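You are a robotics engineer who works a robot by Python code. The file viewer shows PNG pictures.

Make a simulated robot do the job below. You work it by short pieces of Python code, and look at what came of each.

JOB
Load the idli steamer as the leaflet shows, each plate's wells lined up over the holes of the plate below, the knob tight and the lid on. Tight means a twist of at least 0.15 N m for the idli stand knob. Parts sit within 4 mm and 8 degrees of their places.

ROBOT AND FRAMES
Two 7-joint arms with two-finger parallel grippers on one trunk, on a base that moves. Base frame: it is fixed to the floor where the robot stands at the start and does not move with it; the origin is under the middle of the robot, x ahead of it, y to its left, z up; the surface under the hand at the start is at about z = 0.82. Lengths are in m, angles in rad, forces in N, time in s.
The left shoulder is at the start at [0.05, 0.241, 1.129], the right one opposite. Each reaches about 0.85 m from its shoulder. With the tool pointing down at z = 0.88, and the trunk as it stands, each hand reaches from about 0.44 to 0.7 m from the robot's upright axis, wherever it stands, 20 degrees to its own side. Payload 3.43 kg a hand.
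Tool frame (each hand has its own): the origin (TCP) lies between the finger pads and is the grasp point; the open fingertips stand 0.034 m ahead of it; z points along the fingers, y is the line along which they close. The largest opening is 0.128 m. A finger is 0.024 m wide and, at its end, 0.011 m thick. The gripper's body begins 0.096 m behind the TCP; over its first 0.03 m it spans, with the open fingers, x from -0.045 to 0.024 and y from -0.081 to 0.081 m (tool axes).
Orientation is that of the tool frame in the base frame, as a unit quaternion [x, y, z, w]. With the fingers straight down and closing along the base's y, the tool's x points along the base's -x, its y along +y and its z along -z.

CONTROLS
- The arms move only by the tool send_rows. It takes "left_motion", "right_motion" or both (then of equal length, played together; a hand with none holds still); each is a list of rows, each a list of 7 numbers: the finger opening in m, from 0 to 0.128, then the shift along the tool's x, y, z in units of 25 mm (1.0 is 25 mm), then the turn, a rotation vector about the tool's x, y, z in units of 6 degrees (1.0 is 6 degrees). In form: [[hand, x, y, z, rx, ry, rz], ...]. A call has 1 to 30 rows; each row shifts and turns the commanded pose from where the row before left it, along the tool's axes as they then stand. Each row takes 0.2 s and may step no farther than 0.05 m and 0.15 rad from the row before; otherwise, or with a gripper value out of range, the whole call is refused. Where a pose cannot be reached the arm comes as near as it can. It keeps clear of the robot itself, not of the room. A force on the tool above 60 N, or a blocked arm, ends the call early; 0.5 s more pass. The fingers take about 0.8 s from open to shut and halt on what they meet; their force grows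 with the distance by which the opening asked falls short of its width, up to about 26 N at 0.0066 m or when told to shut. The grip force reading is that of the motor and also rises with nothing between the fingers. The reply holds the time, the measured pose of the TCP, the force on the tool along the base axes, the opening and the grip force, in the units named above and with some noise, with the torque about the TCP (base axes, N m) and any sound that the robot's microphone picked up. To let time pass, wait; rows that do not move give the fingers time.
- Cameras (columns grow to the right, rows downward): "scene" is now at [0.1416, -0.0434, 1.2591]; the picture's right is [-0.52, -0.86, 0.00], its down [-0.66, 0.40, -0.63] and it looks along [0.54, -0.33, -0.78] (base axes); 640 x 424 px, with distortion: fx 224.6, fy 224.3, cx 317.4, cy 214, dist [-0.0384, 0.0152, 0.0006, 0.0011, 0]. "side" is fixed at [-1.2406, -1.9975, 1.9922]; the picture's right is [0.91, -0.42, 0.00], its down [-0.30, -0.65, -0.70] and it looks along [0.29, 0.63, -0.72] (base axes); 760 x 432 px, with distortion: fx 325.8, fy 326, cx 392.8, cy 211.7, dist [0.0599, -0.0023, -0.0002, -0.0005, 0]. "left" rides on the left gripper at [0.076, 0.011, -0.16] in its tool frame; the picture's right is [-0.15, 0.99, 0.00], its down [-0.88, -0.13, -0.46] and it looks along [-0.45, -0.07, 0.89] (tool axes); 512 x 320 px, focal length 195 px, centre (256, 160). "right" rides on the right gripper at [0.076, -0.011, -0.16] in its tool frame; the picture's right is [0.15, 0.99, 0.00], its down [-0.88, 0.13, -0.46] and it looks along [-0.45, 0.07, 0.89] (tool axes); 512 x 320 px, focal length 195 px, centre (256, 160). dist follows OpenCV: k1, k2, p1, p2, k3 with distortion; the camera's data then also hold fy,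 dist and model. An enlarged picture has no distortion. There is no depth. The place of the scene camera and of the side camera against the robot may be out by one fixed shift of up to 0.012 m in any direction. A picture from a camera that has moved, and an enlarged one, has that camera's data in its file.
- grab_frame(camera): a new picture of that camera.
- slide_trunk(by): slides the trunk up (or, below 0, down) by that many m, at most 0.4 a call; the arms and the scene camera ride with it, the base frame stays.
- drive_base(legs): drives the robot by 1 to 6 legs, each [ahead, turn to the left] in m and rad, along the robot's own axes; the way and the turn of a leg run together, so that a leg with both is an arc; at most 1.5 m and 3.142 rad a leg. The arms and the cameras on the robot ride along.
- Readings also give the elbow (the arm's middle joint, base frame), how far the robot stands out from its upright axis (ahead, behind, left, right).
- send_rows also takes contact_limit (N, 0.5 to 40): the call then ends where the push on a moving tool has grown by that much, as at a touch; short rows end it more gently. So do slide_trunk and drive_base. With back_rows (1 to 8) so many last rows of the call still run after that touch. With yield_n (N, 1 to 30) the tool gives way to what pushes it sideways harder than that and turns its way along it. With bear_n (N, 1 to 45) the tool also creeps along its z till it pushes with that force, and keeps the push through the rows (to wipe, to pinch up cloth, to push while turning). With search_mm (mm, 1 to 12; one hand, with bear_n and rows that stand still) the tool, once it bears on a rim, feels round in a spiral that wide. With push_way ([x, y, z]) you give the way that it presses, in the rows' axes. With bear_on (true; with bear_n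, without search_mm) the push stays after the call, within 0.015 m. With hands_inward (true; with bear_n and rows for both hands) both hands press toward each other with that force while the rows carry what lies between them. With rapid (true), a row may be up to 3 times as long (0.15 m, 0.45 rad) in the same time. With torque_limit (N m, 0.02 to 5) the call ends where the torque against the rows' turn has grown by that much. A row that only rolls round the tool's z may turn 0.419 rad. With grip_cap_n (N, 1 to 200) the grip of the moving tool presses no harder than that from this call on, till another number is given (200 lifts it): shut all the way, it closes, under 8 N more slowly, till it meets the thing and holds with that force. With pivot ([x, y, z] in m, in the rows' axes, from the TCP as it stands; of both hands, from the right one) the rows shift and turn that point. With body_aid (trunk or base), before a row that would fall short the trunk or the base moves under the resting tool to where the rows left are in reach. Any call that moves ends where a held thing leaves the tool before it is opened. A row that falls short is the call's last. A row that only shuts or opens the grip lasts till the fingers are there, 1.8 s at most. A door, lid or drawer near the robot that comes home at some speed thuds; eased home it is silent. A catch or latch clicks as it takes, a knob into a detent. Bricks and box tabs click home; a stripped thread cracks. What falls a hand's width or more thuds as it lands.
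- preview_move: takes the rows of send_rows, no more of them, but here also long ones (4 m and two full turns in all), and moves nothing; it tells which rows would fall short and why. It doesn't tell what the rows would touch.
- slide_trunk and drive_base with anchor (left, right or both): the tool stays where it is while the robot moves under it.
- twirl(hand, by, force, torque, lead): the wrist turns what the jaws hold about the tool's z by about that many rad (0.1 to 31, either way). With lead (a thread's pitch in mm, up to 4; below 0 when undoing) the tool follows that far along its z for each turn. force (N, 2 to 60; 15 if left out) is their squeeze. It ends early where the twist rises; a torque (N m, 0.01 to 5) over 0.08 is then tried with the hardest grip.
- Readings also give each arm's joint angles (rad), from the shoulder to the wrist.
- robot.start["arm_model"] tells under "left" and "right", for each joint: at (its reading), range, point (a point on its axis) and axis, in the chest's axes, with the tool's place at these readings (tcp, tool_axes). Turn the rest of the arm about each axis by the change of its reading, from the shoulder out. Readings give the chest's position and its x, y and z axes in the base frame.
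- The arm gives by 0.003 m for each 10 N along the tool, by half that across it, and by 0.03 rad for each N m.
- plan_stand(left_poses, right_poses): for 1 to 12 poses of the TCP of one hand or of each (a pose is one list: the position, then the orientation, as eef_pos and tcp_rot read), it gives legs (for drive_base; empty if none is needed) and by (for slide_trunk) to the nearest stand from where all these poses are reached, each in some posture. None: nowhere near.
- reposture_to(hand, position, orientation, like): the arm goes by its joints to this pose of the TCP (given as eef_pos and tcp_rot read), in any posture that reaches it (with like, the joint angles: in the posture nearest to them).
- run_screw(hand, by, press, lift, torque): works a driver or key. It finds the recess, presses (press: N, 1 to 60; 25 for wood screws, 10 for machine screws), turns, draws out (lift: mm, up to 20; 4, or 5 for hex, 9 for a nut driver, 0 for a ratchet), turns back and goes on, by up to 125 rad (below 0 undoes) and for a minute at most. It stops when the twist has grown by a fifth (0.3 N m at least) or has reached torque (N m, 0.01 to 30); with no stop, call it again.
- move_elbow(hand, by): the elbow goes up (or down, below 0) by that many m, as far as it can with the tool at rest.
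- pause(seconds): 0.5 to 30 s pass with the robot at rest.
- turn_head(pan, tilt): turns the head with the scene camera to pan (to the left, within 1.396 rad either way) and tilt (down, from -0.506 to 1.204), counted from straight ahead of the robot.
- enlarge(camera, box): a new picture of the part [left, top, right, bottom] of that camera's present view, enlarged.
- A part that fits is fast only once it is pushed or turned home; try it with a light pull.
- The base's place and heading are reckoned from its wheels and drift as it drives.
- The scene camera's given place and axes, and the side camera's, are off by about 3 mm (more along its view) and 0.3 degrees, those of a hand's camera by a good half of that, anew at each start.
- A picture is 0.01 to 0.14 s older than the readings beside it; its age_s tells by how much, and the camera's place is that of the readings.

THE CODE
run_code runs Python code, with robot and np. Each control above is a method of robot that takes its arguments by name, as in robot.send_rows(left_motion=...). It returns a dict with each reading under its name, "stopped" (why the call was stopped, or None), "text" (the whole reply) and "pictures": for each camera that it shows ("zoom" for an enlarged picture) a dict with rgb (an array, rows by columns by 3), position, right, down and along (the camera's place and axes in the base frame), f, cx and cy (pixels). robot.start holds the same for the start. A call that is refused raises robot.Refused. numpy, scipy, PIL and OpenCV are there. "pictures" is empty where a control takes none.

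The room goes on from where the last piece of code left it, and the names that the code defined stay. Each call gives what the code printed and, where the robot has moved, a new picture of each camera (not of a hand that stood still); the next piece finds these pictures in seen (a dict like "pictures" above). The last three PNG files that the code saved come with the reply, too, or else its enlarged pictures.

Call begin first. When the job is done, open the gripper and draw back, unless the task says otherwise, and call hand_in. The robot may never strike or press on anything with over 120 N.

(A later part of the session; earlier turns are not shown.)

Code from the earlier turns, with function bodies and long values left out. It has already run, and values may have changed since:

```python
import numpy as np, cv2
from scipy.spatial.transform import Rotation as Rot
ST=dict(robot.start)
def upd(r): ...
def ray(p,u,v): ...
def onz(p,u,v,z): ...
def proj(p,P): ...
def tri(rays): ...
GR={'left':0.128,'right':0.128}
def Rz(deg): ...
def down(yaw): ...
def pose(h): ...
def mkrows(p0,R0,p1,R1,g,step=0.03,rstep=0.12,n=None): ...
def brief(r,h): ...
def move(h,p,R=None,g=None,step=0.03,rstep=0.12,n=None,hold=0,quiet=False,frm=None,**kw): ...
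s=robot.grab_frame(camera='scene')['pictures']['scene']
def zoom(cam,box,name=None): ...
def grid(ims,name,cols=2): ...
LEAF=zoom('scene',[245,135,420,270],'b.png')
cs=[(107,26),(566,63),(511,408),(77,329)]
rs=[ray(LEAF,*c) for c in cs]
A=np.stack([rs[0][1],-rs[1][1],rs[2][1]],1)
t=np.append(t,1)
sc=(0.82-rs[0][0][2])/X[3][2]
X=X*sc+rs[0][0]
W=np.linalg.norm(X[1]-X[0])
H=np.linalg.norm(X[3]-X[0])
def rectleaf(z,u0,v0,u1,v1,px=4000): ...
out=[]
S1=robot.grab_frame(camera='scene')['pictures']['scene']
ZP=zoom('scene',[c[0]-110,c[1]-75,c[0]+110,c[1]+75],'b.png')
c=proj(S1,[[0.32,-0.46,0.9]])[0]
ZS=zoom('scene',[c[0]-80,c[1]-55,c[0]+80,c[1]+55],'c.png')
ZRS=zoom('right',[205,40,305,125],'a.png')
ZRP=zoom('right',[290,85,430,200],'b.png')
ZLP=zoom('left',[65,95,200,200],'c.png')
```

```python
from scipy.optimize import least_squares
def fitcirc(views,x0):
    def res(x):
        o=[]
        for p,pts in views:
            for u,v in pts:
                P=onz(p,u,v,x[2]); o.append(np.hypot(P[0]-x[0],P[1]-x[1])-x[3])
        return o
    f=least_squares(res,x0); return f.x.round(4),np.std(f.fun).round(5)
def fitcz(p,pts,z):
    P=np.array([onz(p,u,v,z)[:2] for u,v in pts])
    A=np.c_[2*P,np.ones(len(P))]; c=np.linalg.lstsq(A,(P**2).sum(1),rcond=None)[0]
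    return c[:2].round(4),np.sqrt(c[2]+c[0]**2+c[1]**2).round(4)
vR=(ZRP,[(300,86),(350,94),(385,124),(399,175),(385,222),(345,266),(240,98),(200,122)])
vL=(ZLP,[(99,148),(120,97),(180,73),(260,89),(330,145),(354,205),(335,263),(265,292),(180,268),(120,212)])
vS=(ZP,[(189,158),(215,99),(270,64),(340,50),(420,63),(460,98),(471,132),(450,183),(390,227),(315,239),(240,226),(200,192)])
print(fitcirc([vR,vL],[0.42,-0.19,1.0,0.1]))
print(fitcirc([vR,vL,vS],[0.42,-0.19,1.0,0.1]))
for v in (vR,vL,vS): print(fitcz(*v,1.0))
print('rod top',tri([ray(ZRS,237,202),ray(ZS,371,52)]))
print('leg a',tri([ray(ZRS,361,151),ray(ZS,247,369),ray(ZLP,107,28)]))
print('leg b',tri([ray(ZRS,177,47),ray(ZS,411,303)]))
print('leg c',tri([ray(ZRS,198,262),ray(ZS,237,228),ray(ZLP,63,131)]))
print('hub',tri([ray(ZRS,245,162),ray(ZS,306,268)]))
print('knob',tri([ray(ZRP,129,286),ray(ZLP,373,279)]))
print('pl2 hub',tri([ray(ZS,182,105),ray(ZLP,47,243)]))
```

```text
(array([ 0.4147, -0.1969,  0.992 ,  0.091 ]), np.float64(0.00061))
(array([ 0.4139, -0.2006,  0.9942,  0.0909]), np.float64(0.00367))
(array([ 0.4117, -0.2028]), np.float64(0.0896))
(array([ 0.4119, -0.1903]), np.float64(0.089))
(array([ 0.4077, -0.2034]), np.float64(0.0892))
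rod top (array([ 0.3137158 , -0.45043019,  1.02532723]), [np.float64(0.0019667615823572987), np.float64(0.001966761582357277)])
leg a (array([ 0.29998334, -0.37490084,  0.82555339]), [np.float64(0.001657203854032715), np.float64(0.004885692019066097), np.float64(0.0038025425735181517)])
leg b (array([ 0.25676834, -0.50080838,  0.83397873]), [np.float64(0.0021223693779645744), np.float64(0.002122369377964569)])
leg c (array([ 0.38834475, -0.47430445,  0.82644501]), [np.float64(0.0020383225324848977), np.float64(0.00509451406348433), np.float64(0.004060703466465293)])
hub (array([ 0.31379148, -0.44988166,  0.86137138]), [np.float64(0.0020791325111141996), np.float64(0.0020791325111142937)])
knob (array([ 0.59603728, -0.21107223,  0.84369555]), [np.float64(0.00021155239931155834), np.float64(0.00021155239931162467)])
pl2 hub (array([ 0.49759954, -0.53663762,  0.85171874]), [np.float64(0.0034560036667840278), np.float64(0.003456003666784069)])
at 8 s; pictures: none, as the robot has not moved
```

```python
r=upd(robot.slide_trunk(by=0.08)); brief(r,'right'); print(ST['stands out'],ST['chest position'],ST['trunk travel left (down, up)'])
def look(cam,P,half=0.06,name=None):
    p=robot.grab_frame(camera=cam)['pictures'][cam]
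    c=proj(p,[P])[0]; d=np.dot(np.array(P)-p['position'],p['along'])
    hh=half*p['f']/d; H_,W_=p['rgb'].shape[:2]; hw=hh*W_/H_
    box=[max(0,c[0]-hw),max(0,c[1]-hh),min(W_,c[0]+hw),min(H_,c[1]+hh)]
    z=zoom(cam,box,name); z['full']=p; return z
for yaw in (0,60,-60,120,-120):
    print(yaw,robot.preview_move(right_motion=mkrows(*pose('right'),[0.314,-0.45,1.10],down(yaw),0.128))['text'])
r=move('right',[0.314,-0.45,1.10],down(0),hold=2)
V1=look('right',[0.314,-0.45,1.02],0.03,'a.png')
V1b=look('right',[0.314,-0.45,0.84],0.1,'b.png')
print(ST['right_elbow'],ST['right_joint angles'])
```

```text
right p [ 0.3436 -0.4359  1.2729] yaw -0.0 z [ 0.  0. -1.] F [-1.3, -0.3, -0.9] T [0.03, 0.02, -0.02] op 0.1281 gf 0.0 stop None t 9.8
   > stops so far: 1
[0.388, 0.28, 0.436, 0.548] [0.0008, 0.0, 1.2086] [-0.38, 0.021]
0 every row is in reach
60 every row is in reach
-60 every row is in reach
120 every row is in reach
-120 every row is in reach
right p [ 0.3127 -0.4507  1.105 ] yaw -0.0 z [ 0.  0. -1.] F [0.0, 0.1, 0.2] T [0.02, 0.01, 0.02] op 0.1281 gf 0.0 stop None t 11.7
   > right joints allow a turn about the tool's z of: [2.967, -3.316]
   > stops so far: 1
[0.0269, -0.5345, 1.3063] [0.419, 1.92, -0.194, 2.005, 1.963, -1.649, 0.344]
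at 12 s; pictures: scene, right, left, side, a.png, b.png
```

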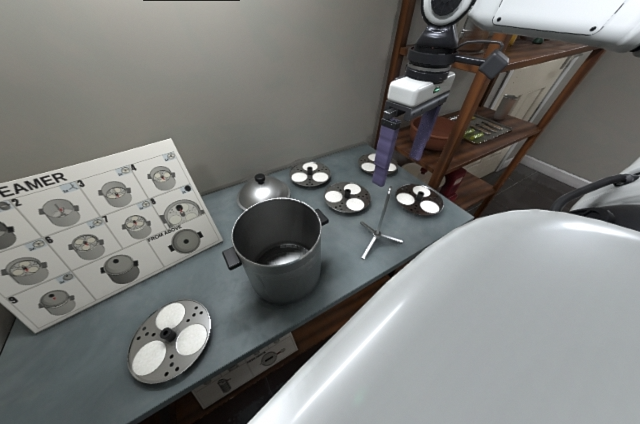

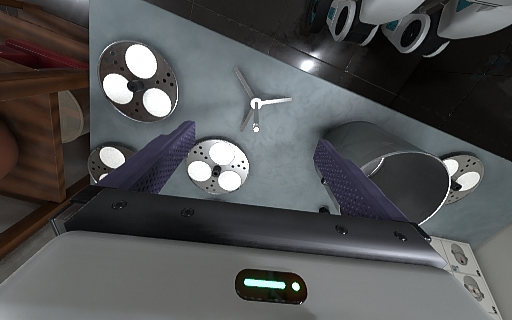

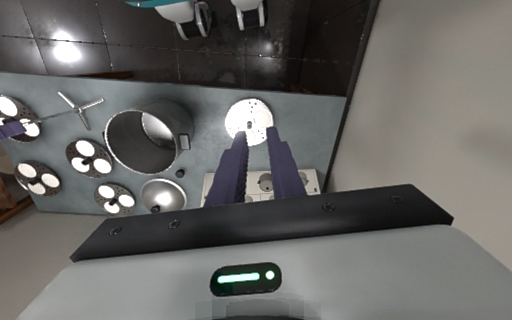

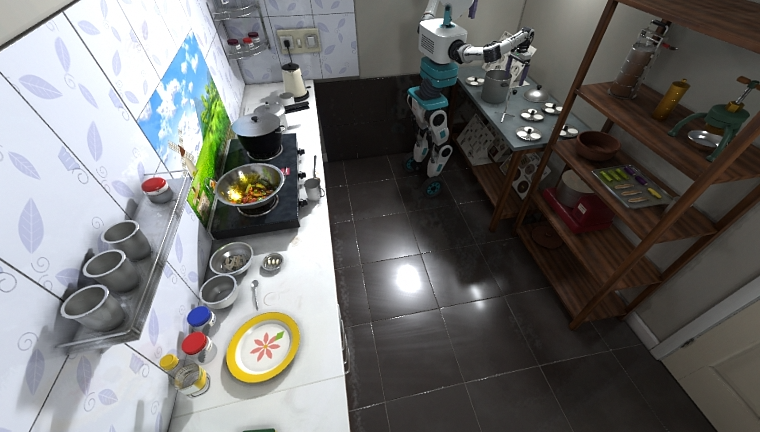

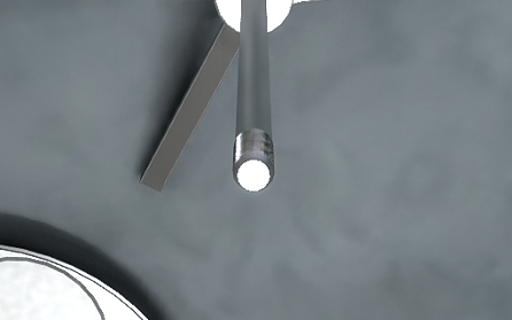

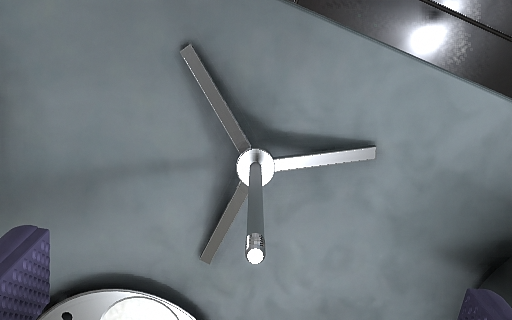

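```python
print(ST['chest position'])
r=move('right',[0.314,-0.45,1.10],down(110),hold=3,rstep=0.14)
V2=look('right',[0.314,-0.45,1.02],0.03); V2b=look('right',[0.314,-0.45,0.84],0.1); V2['pose']=pose('right')
print(ST['right_elbow'],ST['chest position'])
r=move('right',[0.314,-0.45,1.10],down(0),rstep=0.14)
r=move('right',[0.314,-0.45,1.10],down(-110),hold=3,rstep=0.14)
V3=look('right',[0.314,-0.45,1.02],0.03); V3b=look('right',[0.314,-0.45,0.84],0.1); V3['pose']=pose('right')
print(ST['right_elbow'],ST['chest position'])
grid([V1,V1b,V2,V2b,V3,V3b],'a.png')
```

```text
[0.0008, 0.0014, 1.2072]
right p [ 0.3158 -0.4489  1.0961] yaw 110.0 z [-0.002  0.004 -1.   ] F [0.7, -0.1, -0.1] T [-0.01, 0.0, -0.01] op 0.1281 gf 0.2 stop None t 15.1
   > right joints allow a turn about the tool's z of: [4.887, -1.396]
   > stops so far: 1
[0.0384, -0.5441, 1.2758] [0.0, -0.0004, 1.2078]
right p [ 0.3139 -0.4507  1.1009] yaw -0.2 z [-0.    -0.004 -1.   ] F [-0.4, -0.4, 1.0] T [-0.04, 0.0, -0.01] op 0.1281 gf 0.0 stop None t 18.3
   > right joints allow a turn about the tool's z of: [2.967, -3.316]
   > stops so far: 1
right p [ 0.3142 -0.4495  1.099 ] yaw -109.7 z [ 0.003  0.002 -1.   ] F [0.6, 0.0, 0.0] T [-0.02, 0.02, 0.03] op 0.1281 gf 0.1 stop None t 21.7
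   > right joints allow a turn about the tool's z of: [1.047, -5.236]
   > stops so far: 1
[0.0246, -0.48, 1.4071] [0.0008, -0.0003, 1.2072]
at 22 s; pictures: scene, right, side, a.png
```

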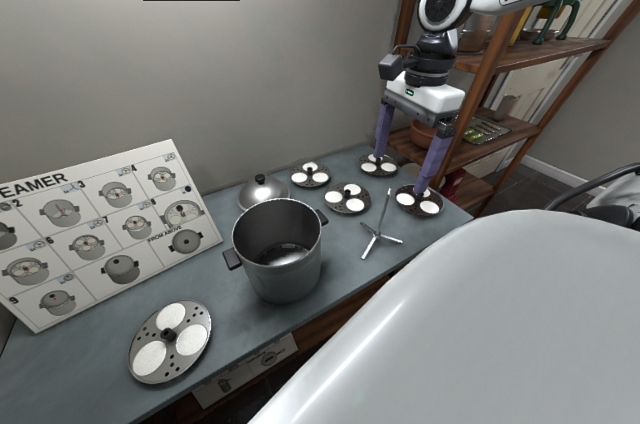

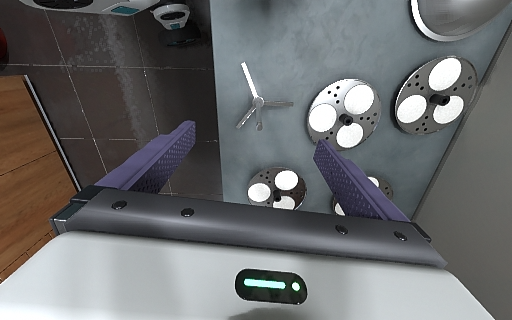

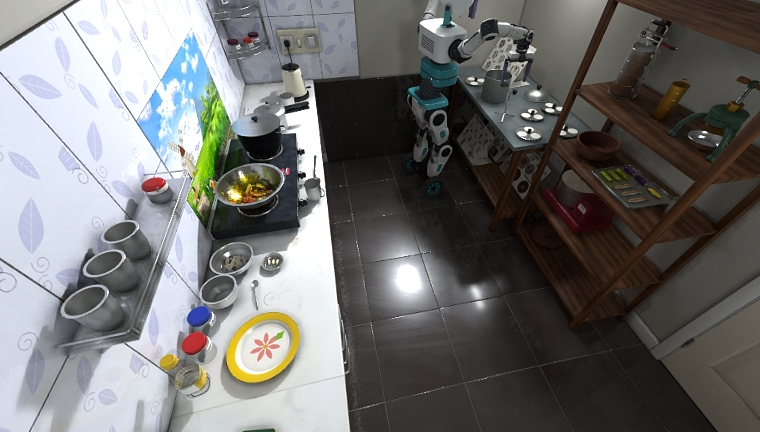

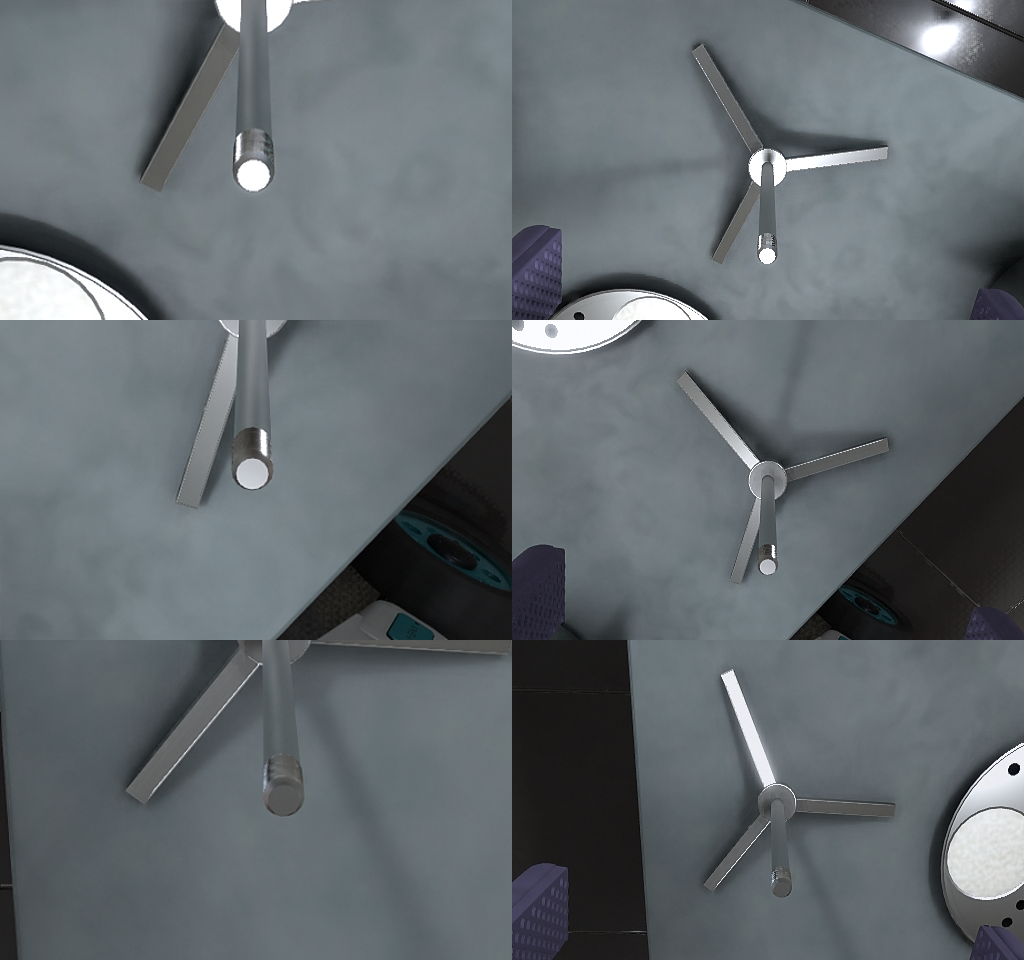

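```python
def T(*a):
    X,e=tri([ray(p,u,v) for p,u,v in a]); print(X.round(4),np.round(e,4)); return X
rod=T((V1,253.5,175),(V2,252,153),(V3,284,157))
T((V1,253.5,175),(V2,252,153));T((V1,253.5,175),(V3,284,157));T((V2,252,153),(V3,284,157))
hub=T((V1b,255.5,167.5),(V2b,256,161),(V3b,265,162))
la=T((V1b,375,153),(V2b,224,262),(V3b,215,32))
lb=T((V1b,185,47),(V2b,375,124),(V3b,196,247))
lc=T((V1b,205,261),(V2b,170,56),(V3b,382,170))
c=(la+lb+lc)/3;print(c)
for l in (la,lb,lc): print(np.degrees(np.arctan2(*(l-c)[1::-1])),np.linalg.norm(l-c))
d=np.dot(rod-V1['position'],V1['along']);print('rod dia',41*d/V1['f'],31*d/V1['f'])
```

```text
[ 0.3172 -0.4505  1.0202] [0.0005 0.0019 0.0021]
[ 0.3159 -0.4508  1.0222] [0.0007 0.0007]
[ 0.3185 -0.4506  1.0175] [0.0009 0.0009]
[ 0.3173 -0.4507  1.0207] [0.002 0.002]
[ 0.3169 -0.4505  0.85  ] [0.0006 0.0024 0.0026]
[ 0.3015 -0.375   0.824 ] [0.0009 0.0025 0.0026]
[ 0.2583 -0.5024  0.8218] [0.0008 0.002  0.0026]
[ 0.3903 -0.4755  0.8229] [0.0009 0.0027 0.0027]
[ 0.31672753 -0.45098914  0.82288809]
101.32765024283393 0.07747297842151005
-138.61760819947762 0.07784538324187305
-18.40695613338029 0.0775881083236849
rod dia 0.007731532738325994 0.005845793046051362
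at 22 s; pictures: none, as the robot has not moved
```

```python
r=move('right',[0.314,-0.45,1.12],down(0),rstep=0.14)
r=move('right',[0.44,-0.30,1.12],down(0),hold=3)
V4=look('right',rod,0.03); V4b=look('right',[0.317,-0.45,0.85],0.11); V4p=look('right',[0.414,-0.198,0.99],0.13)
r=move('right',[0.46,-0.198,1.14],down(0),hold=3)
V5=look('right',rod,0.03); V5b=look('right',[0.317,-0.45,0.85],0.11); V5p=look('right',[0.414,-0.198,0.99],0.13)
print(ST['right_elbow'])
grid([V4,V4b,V4p,V5,V5b,V5p],'a.png',3)
```

```text
right p [ 0.314  -0.45    1.1199] yaw 0.1 z [ 0.002 -0.002 -1.   ] F [-0.8, -0.1, 0.3] T [-0.03, -0.01, -0.01] op 0.1281 gf 0.0 stop None t 24.9
   > right joints allow a turn about the tool's z of: [2.967, -3.316]
   > stops so far: 1
right p [ 0.4402 -0.2993  1.1185] yaw -0.0 z [-0.008  0.    -1.   ] F [0.3, -0.1, -0.3] T [-0.01, 0.02, -0.01] op 0.1281 gf 0.1 stop None t 27.0
   > right joints allow a turn about the tool's z of: [2.443, -3.665]
   > stops so far: 1
right p [ 0.4583 -0.1966  1.1412] yaw 0.0 z [ 0.002 -0.002 -1.   ] F [-0.2, 0.6, 0.1] T [-0.02, 0.0, 0.01] op 0.1281 gf 0.0 stop None t 28.5
   > right joints allow a turn about the tool's z of: [2.094, -3.84]
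   > stops so far: 1
Traceback (most recent call last):
  File "code14", line 6, in <module>
    V5=look('right',rod,0.03); V5b=look('right',[0.317,-0.45,0.85],0.11); V5p=look('right',[0.414,-0.198,0.99],0.13)
  File "code11", line 8, in look
    z=zoom(cam,box,name); z['full']=p; return z
  File "code5", line 5, in zoom
    r=robot.enlarge(camera=cam,box=[float(b) for b in box]); z=r['pictures']['zoom']
Refused: -20.389568919634947 is not a number from 0 to 320
at 29 s; pictures: scene, right, side, 064_zoom.png, 066_zoom.png, 068_zoom.png
```

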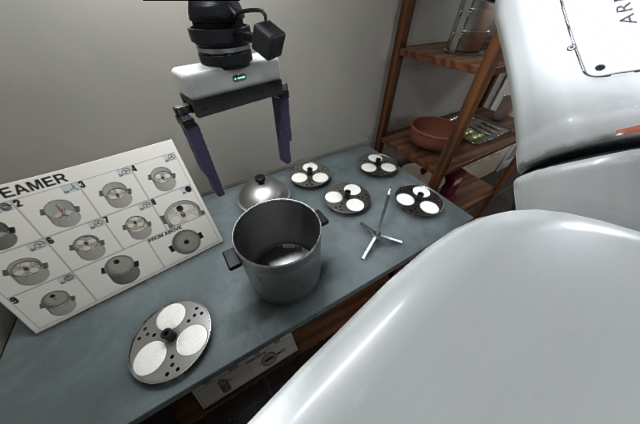

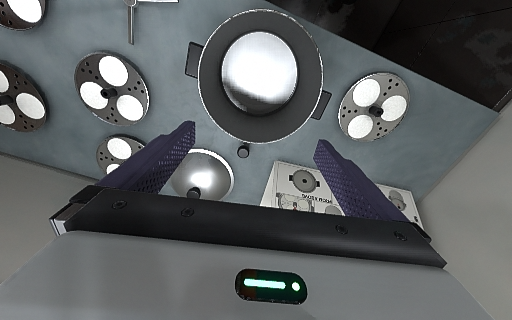

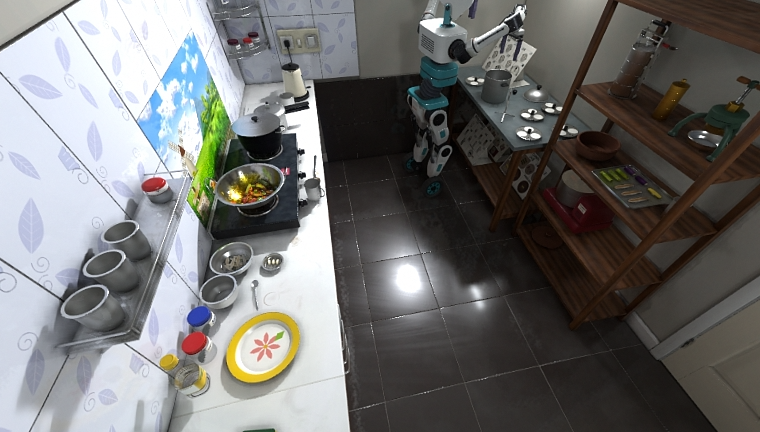

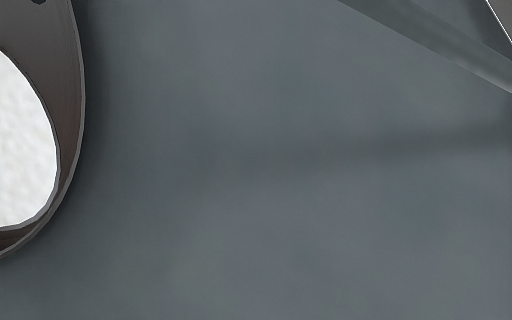

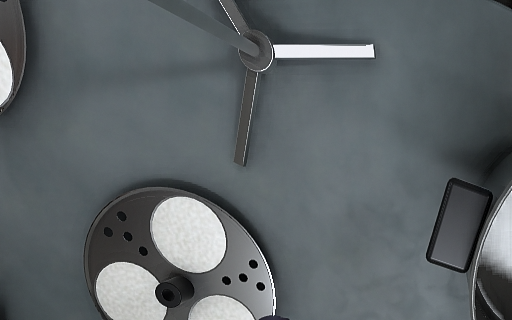

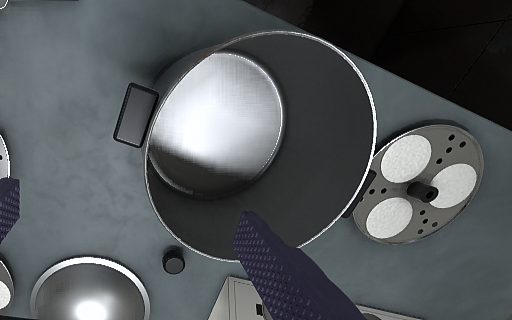

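```python
V5p=look('right',[0.414,-0.198,0.99],0.11,'a.png')
V5k=look('right',[0.596,-0.211,0.84],0.04,'b.png')
V5l=look('right',[0.45,0.08,0.84],0.09,'c.png')
```

```text
at 29 s; pictures: a.png, b.png, c.png
```

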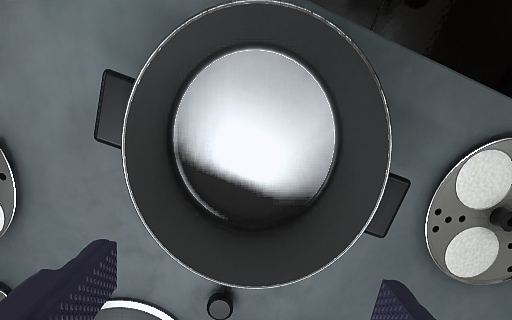

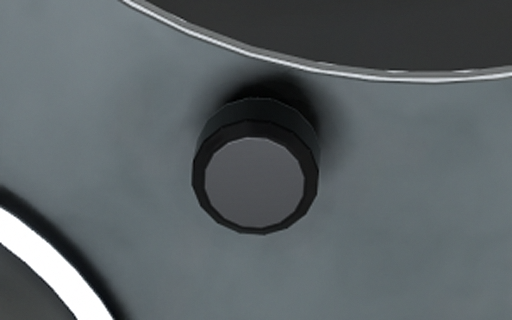

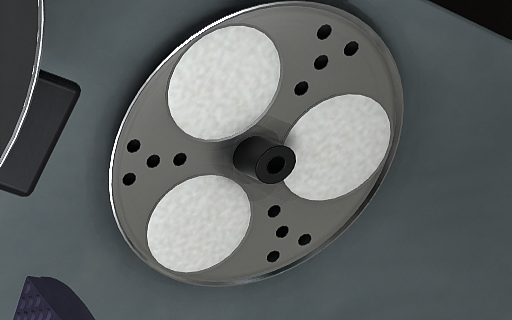

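```python
def corr(p,x):
    M=np.stack([p['right'],p['down'],p['along']],1)
    U,_,Vt=np.linalg.svd(M);M=U@Vt
    M2=M@Rot.from_rotvec(x[:3]).as_matrix()
    q=dict(p); q['position']=np.array(p['position'])+M@x[3:6]; q['right'],q['down'],q['along']=M2.T
    return q
OBS={'rod':[(V1,253.5,175),(V2,252,153),(V3,284,157),(ZRS,237,202)],
'hub':[(V1b,255.5,167.5),(V2b,256,161),(V3b,265,162),(ZRS,245,162),(V4b,254,48)],
'la':[(V1b,375,153),(V2b,224,262),(V3b,215,32),(ZRS,361,151),(V4b,373,51)],
'lb':[(V1b,185,47),(V2b,375,124),(V3b,196,247),(ZRS,177,47)],
'lc':[(V1b,205,261),(V2b,170,56),(V3b,382,170),(ZRS,198,262),(V4b,239,163)],
'knob':[(V5k,254.5,183),(V4p,174,264),(ZRP,129,287)],
'p1':[(V5l,276,164),(V4p,432,194),(ZRP,451,210)]}
def bundle(OBS):
    def res(x):
        o=[]
        for k,ob in OBS.items():
            rs=[ray(corr(p,x),u,v) for p,u,v in ob]; X,_=tri(rs)
            for oo,d in rs: o+=list(np.cross(X-oo,d)/0.0005)
        return np.r_[o,x[:3]/0.003,x[3:]/0.0018]
    f=least_squares(res,np.zeros(6),x_scale=0.001); print(f.x.round(4),np.std(f.fun[:-6])*0.0005)
    for k,ob in OBS.items():
        X,e=tri([ray(corr(p,f.x),u,v) for p,u,v in ob]);print(k,X.round(4),np.round(e,4))
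    return f.x
CR=bundle(OBS)
vA=(corr(V5p,CR),[(123,145),(138,75),(190,18),(330,20),(378,80),(391,145),(372,220),(320,270),(258,287),(190,268),(140,215)])
vB=(corr(V4p,CR),[(376,120),(355,62),(290,31),(230,42),(175,90),(146,160),(165,228),(215,258),(330,222),(365,170)])
print(fitcirc([vA,vB,(corr(ZRP,CR),vR[1])],[0.42,-0.19,1.0,0.1]))
```

```text
[ 0.0024 -0.0035  0.004  -0.0009  0.0017  0.0002] 0.0005168021612912639
rod [ 0.3171 -0.4508  1.0236] [0.0009 0.0008 0.0008 0.0005]
hub [ 0.3167 -0.4508  0.8552] [0.001  0.0005 0.0014 0.0003 0.0009]
la [ 0.3021 -0.3753  0.8257] [0.0009 0.001  0.0006 0.     0.0003]
lb [ 0.2586 -0.5021  0.8251] [0.0011 0.0011 0.0008 0.0006]
lc [ 0.3901 -0.4757  0.825 ] [0.001  0.0012 0.0007 0.0009 0.0007]
knob [ 0.6011 -0.2129  0.8404] [0.0016 0.0013 0.0005]
p1 [0.4488 0.0776 0.8604] [0.001  0.0009 0.0004]
(array([ 0.4172, -0.1982,  0.991 ,  0.0914]), np.float64(0.001))
at 29 s; pictures: none, as the robot has not moved
```

```python
def topdown(p,c,z,half=0.12,n=600):
    # image up = +x, image left = +y
    g=(np.arange(n)-(n-1)/2)*(2*half/n)
    Y,X_=np.meshgrid(-g,-g)
    P=np.stack([c[0]+X_,c[1]+Y,np.full_like(X_,z)],-1)
    uv=proj(p,P.reshape(-1,3)).reshape(n,n,2).astype(np.float32)
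    return cv2.remap(p['rgb'],uv[...,0],uv[...,1],cv2.INTER_CUBIC)
def polar(p,c,z,r0,r1,na=120,dr=0.0001):
    rr=np.arange(r0,r1,dr);aa=np.arange(na)*2*np.pi/na
    P=np.stack([c[0]+np.outer(np.cos(aa),rr),c[1]+np.outer(np.sin(aa),rr),np.full((na,len(rr)),z)],-1)
    uv=proj(p,P.reshape(-1,3)).reshape(na,len(rr),2).astype(np.float32)
    return cv2.remap(p['rgb'],uv[...,0],uv[...,1],cv2.INTER_CUBIC),aa,rr
def rimfit(p,c,z,R=0.091,w=0.005):
    for it in range(2):
        im,aa,rr=polar(p,c,z,R-w,R+w); g=im.astype(float).mean(2)
        from scipy.ndimage import gaussian_filter1d as gf
        g=gf(g,5,axis=1)-gf(g,18,axis=1)
        k=g.argmax(1); ok=g.max(1)>4; r_=rr[k][ok]; a=aa[ok]
        f=least_squares(lambda x:x[0]*np.cos(a)+x[1]*np.sin(a)+x[2]-r_,[0,0,R],loss='cauchy',f_scale=0.0003)
        c=np.array(c[:2])+f.x[:2];R=f.x[2]
    return c.round(4),round(R,4),int((abs(f.fun)<0.0005).sum())
POT=np.array([0.417,-0.198]);ZR=0.991
for v in (V5p,V4p,ZRP): print(rimfit(corr(v,CR),POT,ZR))
q=corr(V5p,CR)
for z in (0.95,0.965,0.98):
    a=(onz(q,105,69,z)+onz(q,94,139,z))/2;b=(onz(q,410,180,z)+onz(q,384,238,z))/2
    print(z,((a+b)/2).round(4),np.degrees(np.arctan2(*(b-a)[1::-1])),np.linalg.norm(b-a))
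grid([topdown(corr(v,CR),POT,ZR,0.13,520) for v in (V5p,V4p)],'a.png')
```

```text
(array([ 0.418 , -0.1989]), np.float64(0.0914), 112)
(array([ 0.4177, -0.198 ]), np.float64(0.0913), 93)
(array([ 0.4176, -0.1977]), np.float64(0.0911), 58)
0.95 [ 0.4192 -0.1983  0.95  ] 79.78470529452076 0.24356142930281113
0.965 [ 0.4178 -0.1988  0.965 ] 79.78470529452078 0.23309402454964798
0.98 [ 0.4163 -0.1992  0.98  ] 79.78470529452076 0.22262661979648476
at 29 s; pictures: a.png
```

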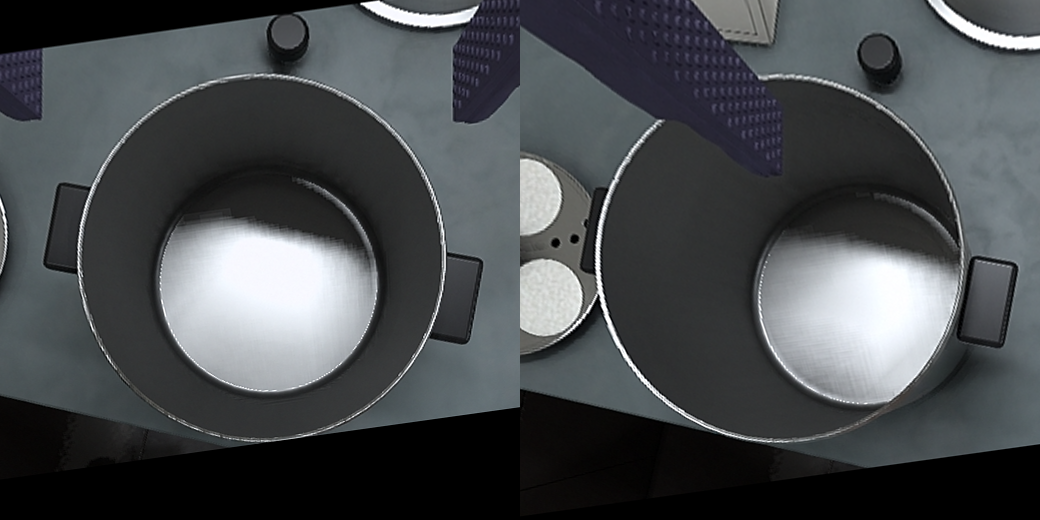

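```python
POT=np.array([0.4178,-0.1984]);LEG=-10.2
def goto(h,p,R=None,g=None,tol=0.0005,it=3,quiet=False,**kw):
    if R is None: R=pose(h)[1]
    p=np.array(p,float)
    r=move(h,p,R,g,hold=2,quiet=True,**kw)
    for i in range(it):
        if r['stopped']: break
        p1,R1=pose(h)
        if np.linalg.norm(p1-p)<tol and (R1.inv()*R).magnitude()<0.003: break
        r=move(h,p,R,g,hold=2,quiet=True,**{k:v for k,v in kw.items() if k not in('n',)})
    if not quiet: brief(r,h); print('   elbow',ST[h+'_elbow'],'err',((pose(h)[0]-p)*1000).round(1))
    return r
r=move('right',[0.317,-0.4508,1.11],down(0),g=0.05)
r=goto('right',[0.317,-0.4508,1.07],down(0))
r=goto('right',[0.317,-0.4508,1.005],down(0),contact_limit=5)
for i in range(3):
    r=upd(robot.pause(seconds=0.5)); print(ST['right_eef_pos'],ST['right_tcp_rot'],ST['right_ft_force'],ST['chest position'])
G1=look('right',[0.317,-0.4508,1.0],0.045,'a.png')
look('scene',[0.317,-0.4508,1.03],0.09,'b.png');
```

```text
right p [ 0.3185 -0.4553  1.1112] yaw -0.0 z [ 0.006  0.002 -1.   ] F [-0.1, 0.4, 0.2] T [-0.01, 0.01, -0.01] op 0.05 gf 0.1 stop None t 31.0
   > right joints allow a turn about the tool's z of: [2.443, -3.316]
   > stops so far: 1
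right p [ 0.3181 -0.4491  1.0694] yaw -0.1 z [ 0.002 -0.002 -1.   ] F [-0.6, 0.5, -0.8] T [0.0, -0.03, -0.03] op 0.05 gf 0.0 stop None t 34.1
   > right joints allow a turn about the tool's z of: [2.443, -3.316]
   > stops so far: 1
   elbow [0.0574, -0.5506, 1.1901] err [ 1.1  1.7 -0.6]
right p [ 0.3161 -0.4516  1.0058] yaw -0.1 z [-0.    -0.002 -1.   ] F [0.0, -0.5, -0.5] T [0.0, -0.02, 0.01] op 0.05 gf 0.2 stop None t 39.6
   > right joints allow a turn about the tool's z of: [2.618, -3.316]
   > stops so far: 1
   elbow [0.044, -0.5467, 1.1564] err [-0.9 -0.8  0.8]
[0.3162, -0.4517, 1.0059] [0.001, 1.0, -0.001, 0.0] [-0.3, 0.2, 0.3] [-0.0003, 0.0006, 1.2085]
[0.3162, -0.4517, 1.0059] [0.001, 1.0, -0.001, 0.0] [-0.3, -0.5, -0.5] [-0.0003, 0.0006, 1.2085]
[0.3162, -0.4517, 1.0059] [0.001, 1.0, -0.001, 0.0] [0.0, -0.4, 0.5] [-0.0003, 0.0006, 1.2085]
at 41 s; pictures: scene, right, side, a.png, b.png
```

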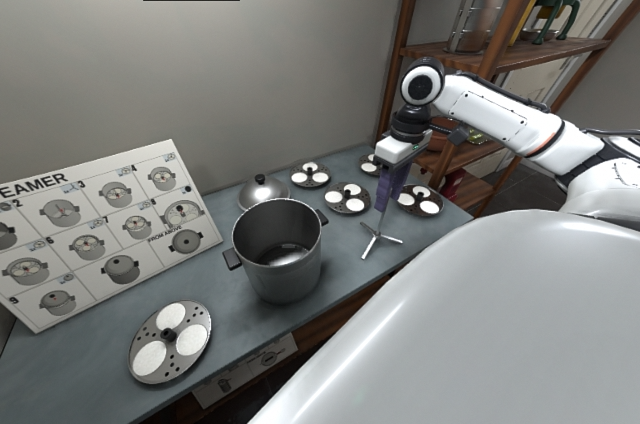

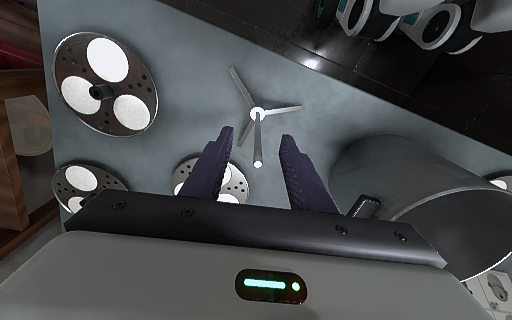

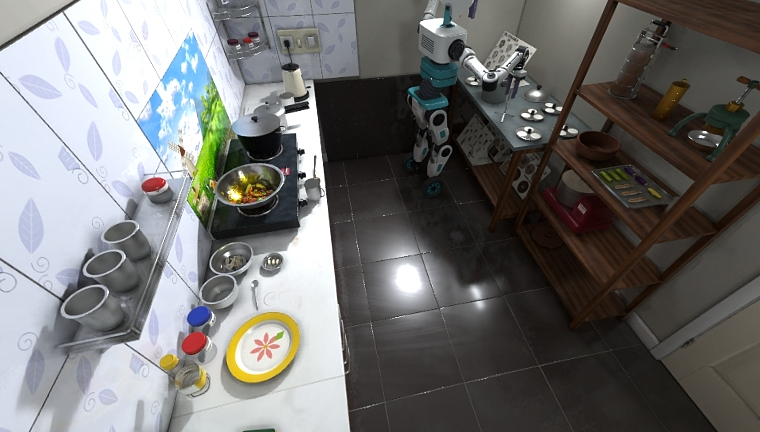

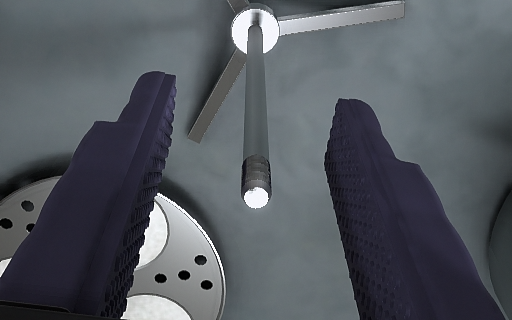

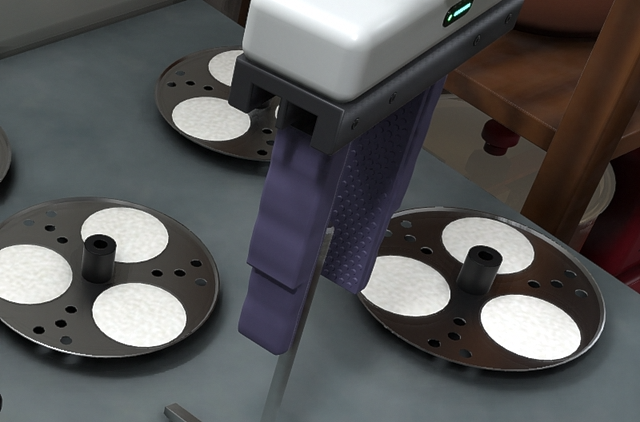

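```python
def step(h,d,hold=2,g=None,n=1,**kw):
    p0,R0=pose(h)
    if g is not None: GR[h]=g
    dd=R0.inv().apply(np.array(d,float))/0.025/n
    rows=[[float(GR[h]),*map(float,dd),0,0,0]]*n+[[float(GR[h]),0,0,0,0,0,0]]*hold
    r=upd(robot.send_rows(**{h+'_motion':rows},**kw)); return r
for d in ([0,0,0],[0,0,0],[0.0005,0,0],[0.0005,0,0],[0,0.0005,0],[0,0.0005,0],[0,0,-0.001],[0,0,0]):
    p0=pose('right')[0]; step('right',d); print(d,((pose('right')[0]-p0)*1000).round(1),ST['right_eef_pos'],ST['right_tcp_rot'],ST['right_elbow'],ST['chest position'],ST['clock'])
q=corr(G1,CR); print(onz(q,256,198,1.0225),onz(q,256,30,0.854))
```

```text
[0, 0, 0] [ 0.   0.  -0.1] [0.3162, -0.4517, 1.0058] [0.001, 1.0, -0.001, 0.0] [0.044, -0.5467, 1.1564] [-0.0003, 0.0006, 1.2085] 41.8
[0, 0, 0] [0.  0.  0.1] [0.3162, -0.4517, 1.0059] [0.001, 1.0, -0.001, 0.0] [0.044, -0.5467, 1.1564] [-0.0003, 0.0006, 1.2085] 42.5
[0.0005, 0, 0] [ 1.6 -0.2 -0.9] [0.3178, -0.4519, 1.005] [0.001, 1.0, -0.001, 0.0] [0.0435, -0.5479, 1.1611] [-0.0003, 0.0006, 1.2085] 43.2
[0.0005, 0, 0] [0.  0.1 0.1] [0.3178, -0.4518, 1.0051] [0.001, 1.0, -0.001, 0.0] [0.0453, -0.5495, 1.1584] [-0.0003, 0.0006, 1.2085] 43.9
[0, 0.0005, 0] [ 0.   0.  -0.5] [0.3178, -0.4518, 1.0046] [0.001, 1.0, -0.001, 0.0] [0.044, -0.5517, 1.1584] [-0.0003, 0.0006, 1.2085] 44.6
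[0, 0.0005, 0] [-0.5  0.3  0.6] [0.3173, -0.4515, 1.0052] [0.001, 1.0, -0.001, 0.0] [0.0443, -0.5454, 1.1553] [-0.0003, 0.0006, 1.2085] 45.3
[0, 0, -0.001] [0. 0. 0.] [0.3173, -0.4515, 1.0052] [0.001, 1.0, -0.001, 0.0] [0.0443, -0.5454, 1.1553] [-0.0003, 0.0006, 1.2085] 46.0
[0, 0, 0] [0. 0. 0.] [0.3173, -0.4515, 1.0052] [0.001, 1.0, -0.001, 0.0] [0.0443, -0.5454, 1.1553] [-0.0003, 0.0006, 1.2085] 46.7
[ 0.31862699 -0.45215044  1.0225    ] [ 0.31713075 -0.45186538  0.854     ]
at 47 s; pictures: scene, side
```

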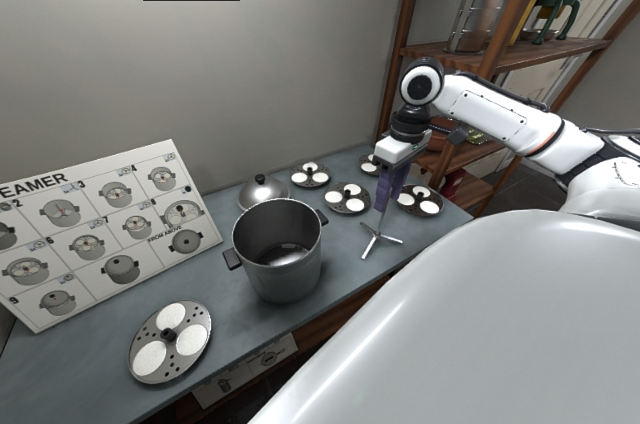

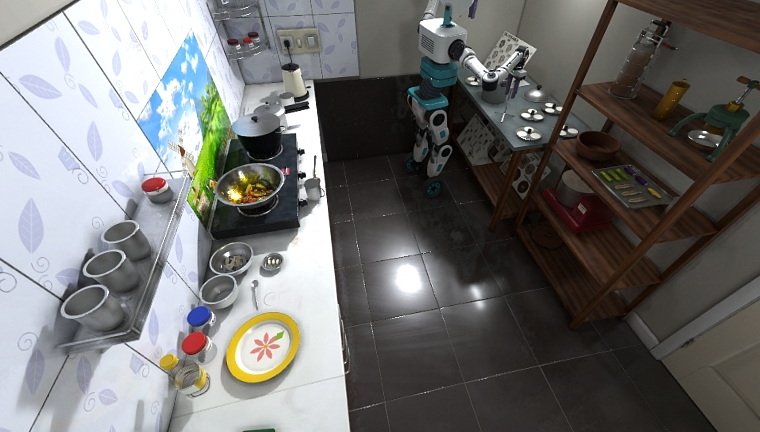

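```python
def goto(h,p,R=None,g=None,tol=0.0007,it=6,quiet=False,ztol=None,**kw):
    if R is None: R=pose(h)[1]
    p=np.array(p,float)
    r=move(h,p,R,g,hold=2,quiet=True,**kw)
    for i in range(it):
        if r['stopped']: break
        p1,R1=pose(h); e=p-p1; er=(R1.inv()*R).as_rotvec()
        if np.linalg.norm(e[:2])<tol and abs(e[2])<(ztol or 0.001) and np.linalg.norm(er)<0.005: break
        r=move(h,p1+0.6*e,R1*Rot.from_rotvec(0.6*er),g,hold=2,quiet=True,**{k:v for k,v in kw.items() if k not in('n',)})
    if not quiet: brief(r,h); print('   elbow',ST[h+'_elbow'],'err',((pose(h)[0]-p)*1000).round(1))
    return r
def grip(h,g,n=3,**kw):
    GR[h]=g
    r=upd(robot.send_rows(**{h+'_motion':[[float(g),0,0,0,0,0,0]]*n},**kw)); brief(r,h); return r
grip('right',0.016)
grip('right',0.0,4)
PG=pose('right')
r=move('right',PG[0]+[0,0,0.02],down(0),step=0.005,hold=3)
G2=look('right',pose('right')[0],0.06,'a.png')
if not r['stopped']:
    r=move('right',[0.3173,-0.4515,1.21],down(0),step=0.02,hold=3)
```

```text
right p [ 0.3173 -0.4515  1.0052] yaw -0.1 z [-0.    -0.002 -1.   ] F [-0.3, -0.9, 0.3] T [0.0, -0.01, 0.02] op 0.0158 gf 0.1 stop None t 47.9
   > right joints allow a turn about the tool's z of: [2.443, -3.316]
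   > stops so far: 1
right p [ 0.3172 -0.4515  1.0051] yaw -0.1 z [ 0.  0. -1.] F [-0.7, 0.2, -0.3] T [0.04, -0.04, -0.01] op 0.0073 gf 25.9 stop None t 49.3
   > right joints allow a turn about the tool's z of: [2.443, -3.316]
   > stops so far: 1
right p [ 0.3179 -0.451   1.0243] yaw -0.1 z [-0.    -0.002 -1.   ] F [0.2, 0.1, -2.2] T [0.04, 0.0, 0.0] op 0.0073 gf 26.2 stop None t 51.0
   > right joints allow a turn about the tool's z of: [2.443, -3.316]
   > stops so far: 1
right p [ 0.3167 -0.4505  1.157 ] yaw -0.1 z [ 0.052  0.022 -0.998] F [0.0, -0.5, -2.6] T [-0.01, -0.02, -0.02] op 0.0073 gf 25.7 stop stopped in row 13 (right hand): the arm was blocked; the commanded pose is now the measured one t 55.5
   > right joints allow a turn about the tool's z of: [0.0, 0.0]
   > stops so far: 2
   > stopped in row 13 (right hand): the arm was blocked; the commanded pose is now the measured one
at 56 s; pictures: scene, right, side, a.png
```

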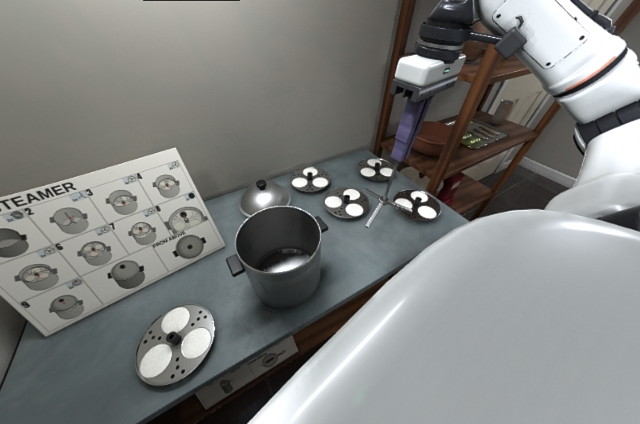

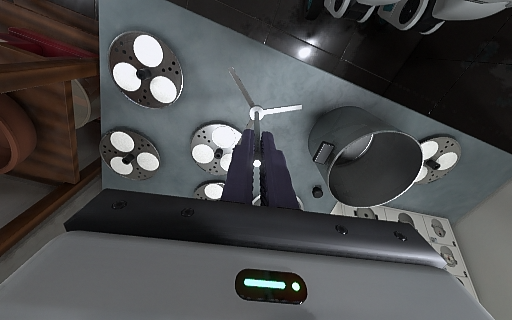

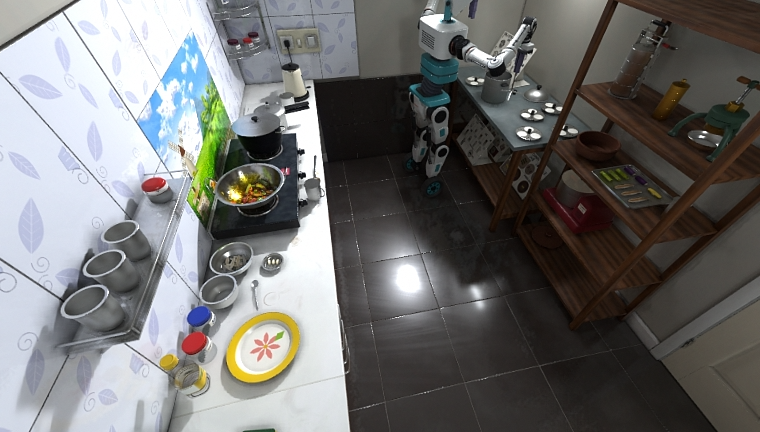

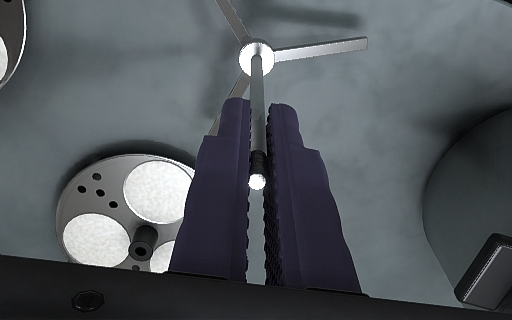

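```python
print(ST['right_joint angles'],ST['right_elbow'],ST['chest position'])
r=upd(robot.move_elbow(hand='right',by=0.2)); brief(r,'right')
print(ST['right_joint angles'],ST['right_elbow'],ST['chest position'])
print(robot.preview_move(right_motion=mkrows(*pose('right'),[0.3173,-0.4515,1.21],down(0),0.0))['text'])
```

```text
[-1.182, 1.557, 1.744, 1.976, 1.803, -2.028, 0.452] [0.0631, -0.5478, 1.2433] [0.0004, 0.0001, 1.2327]
right p [ 0.3167 -0.4505  1.157 ] yaw -0.1 z [ 0.052  0.022 -0.998] F [-0.1, 0.1, -1.9] T [-0.05, -0.02, -0.02] op 0.0073 gf 26.0 stop None t 56.0
   > right hand out of reach, approached as far as the arm can: row 1
   > stops so far: 2
[-1.182, 1.557, 1.744, 1.976, 1.803, -2.028, 0.452] [0.0631, -0.5478, 1.2433] [0.0004, 0.0001, 1.2327]
right hand would fall short: row 1, 2 (row 1: joint 1, 6 at its end (1 is at the shoulder); short by 0.027 m and 0.035 rad; another posture of the arm reaches the last pose; with body_aid the robot looks for a place from which the rows are in reach)
at 56 s; pictures: scene, side
```

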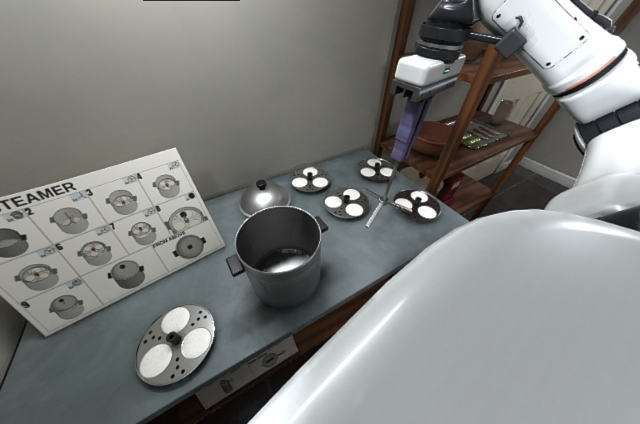

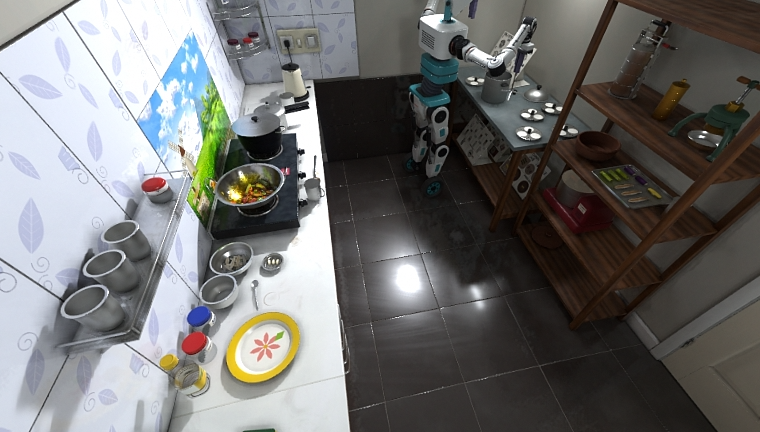

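```python
AM=robot.start['arm_model']
def fk(h,q,chest=None):
    m=AM[h]; R=Rot.identity(); t=np.zeros(3); pts=[]
    for i in range(7):
        a=np.array(m['axis'][i]);a/=np.linalg.norm(a);c=np.array(m['point'][i])
        pts.append(R.apply(c)+t)
        Ri=Rot.from_rotvec(a*(q[i]-m['at'][i])); ti=c-Ri.apply(c)
        t=R.apply(ti)+t; R=R*Ri
    p=R.apply(m['tcp'])+t; Rt=R*Rot.from_matrix(np.array(m['tool_axes']).T)
    cp=np.array(ST['chest position']) if chest is None else np.array(chest[0])
    C=Rot.from_matrix(np.array(ST['chest axes']).T) if chest is None else chest[1]
    return C.apply(p)+cp,C*Rt,C.apply(np.array(pts))+cp
p,R,pts=fk('right',ST['right_joint angles']);print(p,R.as_quat(),pts[3],pose('right')[0])
def ik(h,p,R,q0,w=0.002,chest=None,marg=0.03):
    rg=np.array(AM[h]['range']); lo=rg[:,0]+marg;hi=rg[:,1]-marg
    q0=np.clip(q0,lo+1e-4,hi-1e-4)
    def res(q):
        a,b,_=fk(h,q,chest); return np.r_[a-p,0.3*(b.inv()*R).as_rotvec(),w*(q-q0)]
    f=least_squares(res,q0,bounds=(lo,hi)); return f.x,np.linalg.norm(f.fun[:6])
q0=np.array(ST['right_joint angles'])
for tp in ([0.35,-0.43,1.21],[0.4178,-0.1984,1.21],[0.4178,-0.1984,0.91]):
    for seed in ([0.3,2.1,0,1.7,2.1,-1.8,0.3],[1.2,1.2,-1,1.8,2,-1.7,0.3],[1.5,2.0,-1.2,1.8,2.2,-1.7,0.3],[1.9,0.6,-1.3,1.8,2,-1.7,0.3]):
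        q,e=ik('right',np.array(tp),down(0),np.array(seed,float)); print(tp,q.round(2),round(e,4),fk('right',q)[2][3].round(3))
q1,e=ik('right',np.array([0.35,-0.43,1.21]),down(0),np.array([0.5,2.1,-0.2,1.7,2.1,-1.8,0.3]))
print(q1.round(2))
for t in np.linspace(0,1,6):
    p,R,_=fk('right',q0+(q1-q0)*t); print(p.round(3),R.apply([0,0,1]).round(2),(p+R.apply([0,0,0.185])).round(3))
```

```text
[ 0.31704015 -0.45047444  1.15762057] [5.17443369e-04 9.99594405e-01 1.01639585e-02 2.65979568e-02] [ 0.06332547 -0.55132658  1.2415916 ] [ 0.3167 -0.4505  1.157 ]
[0.35, -0.43, 1.21] [ 0.06  2.16  0.18  1.79  2.2  -1.65  0.28] 0.0 [ 0.059 -0.497  1.409]
[0.35, -0.43, 1.21] [ 2.77  1.3  -2.26  1.79  1.96 -1.98  0.46] 0.0001 [ 0.098 -0.535  1.32 ]
[0.35, -0.43, 1.21] [ 2.77  1.3  -2.26  1.79  1.96 -1.98  0.46] 0.0001 [ 0.098 -0.535  1.32 ]
[0.35, -0.43, 1.21] [ 2.77  1.3  -2.26  1.79  1.96 -1.98  0.46] 0.0001 [ 0.098 -0.535  1.32 ]
[0.4178, -0.1984, 1.21] [-0.55  2.54  0.89  1.73  2.35 -1.51  0.8 ] 0.0001 [ 0.199 -0.405  1.451]
[0.4178, -0.1984, 1.21] [ 1.92  0.73 -1.34  1.73  1.93 -1.98  1.1 ] 0.0 [ 0.278 -0.433  1.321]
[0.4178, -0.1984, 1.21] [ 1.96  0.74 -1.39  1.73  1.95 -1.95  1.09] 0.0 [ 0.273 -0.435  1.329]
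[0.4178, -0.1984, 1.21] [ 2.03  0.74 -1.49  1.73  1.99 -1.9   1.07] 0.0 [ 0.266 -0.436  1.342]
[0.4178, -0.1984, 0.91] [-1.12  2.54  0.7   1.95  1.75 -0.89  1.12] 0.0048 [ 0.293 -0.407  1.333]
[0.4178, -0.1984, 0.91] [ 1.1   0.81 -1.27  1.93  1.25 -1.63  1.07] 0.0 [ 0.256 -0.452  1.134]
[0.4178, -0.1984, 0.91] [ 1.29  0.83 -1.51  1.93  1.34 -1.5   1.1 ] 0.0 [ 0.266 -0.457  1.172]
[0.4178, -0.1984, 0.91] [ 1.42  0.83 -1.67  1.93  1.4  -1.41  1.12] 0.0 [ 0.272 -0.456  1.198]
[ 0.08  2.21  0.12  1.79  2.24 -1.61  0.25]
[ 0.317 -0.45   1.158] [ 0.05  0.02 -1.  ] [ 0.327 -0.447  0.973]
[ 0.343 -0.407  1.156] [ 0.01  0.07 -1.  ] [ 0.345 -0.394  0.971]
[ 0.357 -0.381  1.161] [-0.03  0.07 -1.  ] [ 0.352 -0.367  0.976]
[ 0.363 -0.375  1.171] [-0.06  0.04 -1.  ] [ 0.353 -0.367  0.986]
[ 0.361 -0.393  1.187] [-0.05  0.01 -1.  ] [ 0.352 -0.39   1.002]
[ 0.35 -0.43  1.21] [ 0.  0. -1.] [ 0.35  -0.43   1.025]
at 56 s; pictures: none, as the robot has not moved
```

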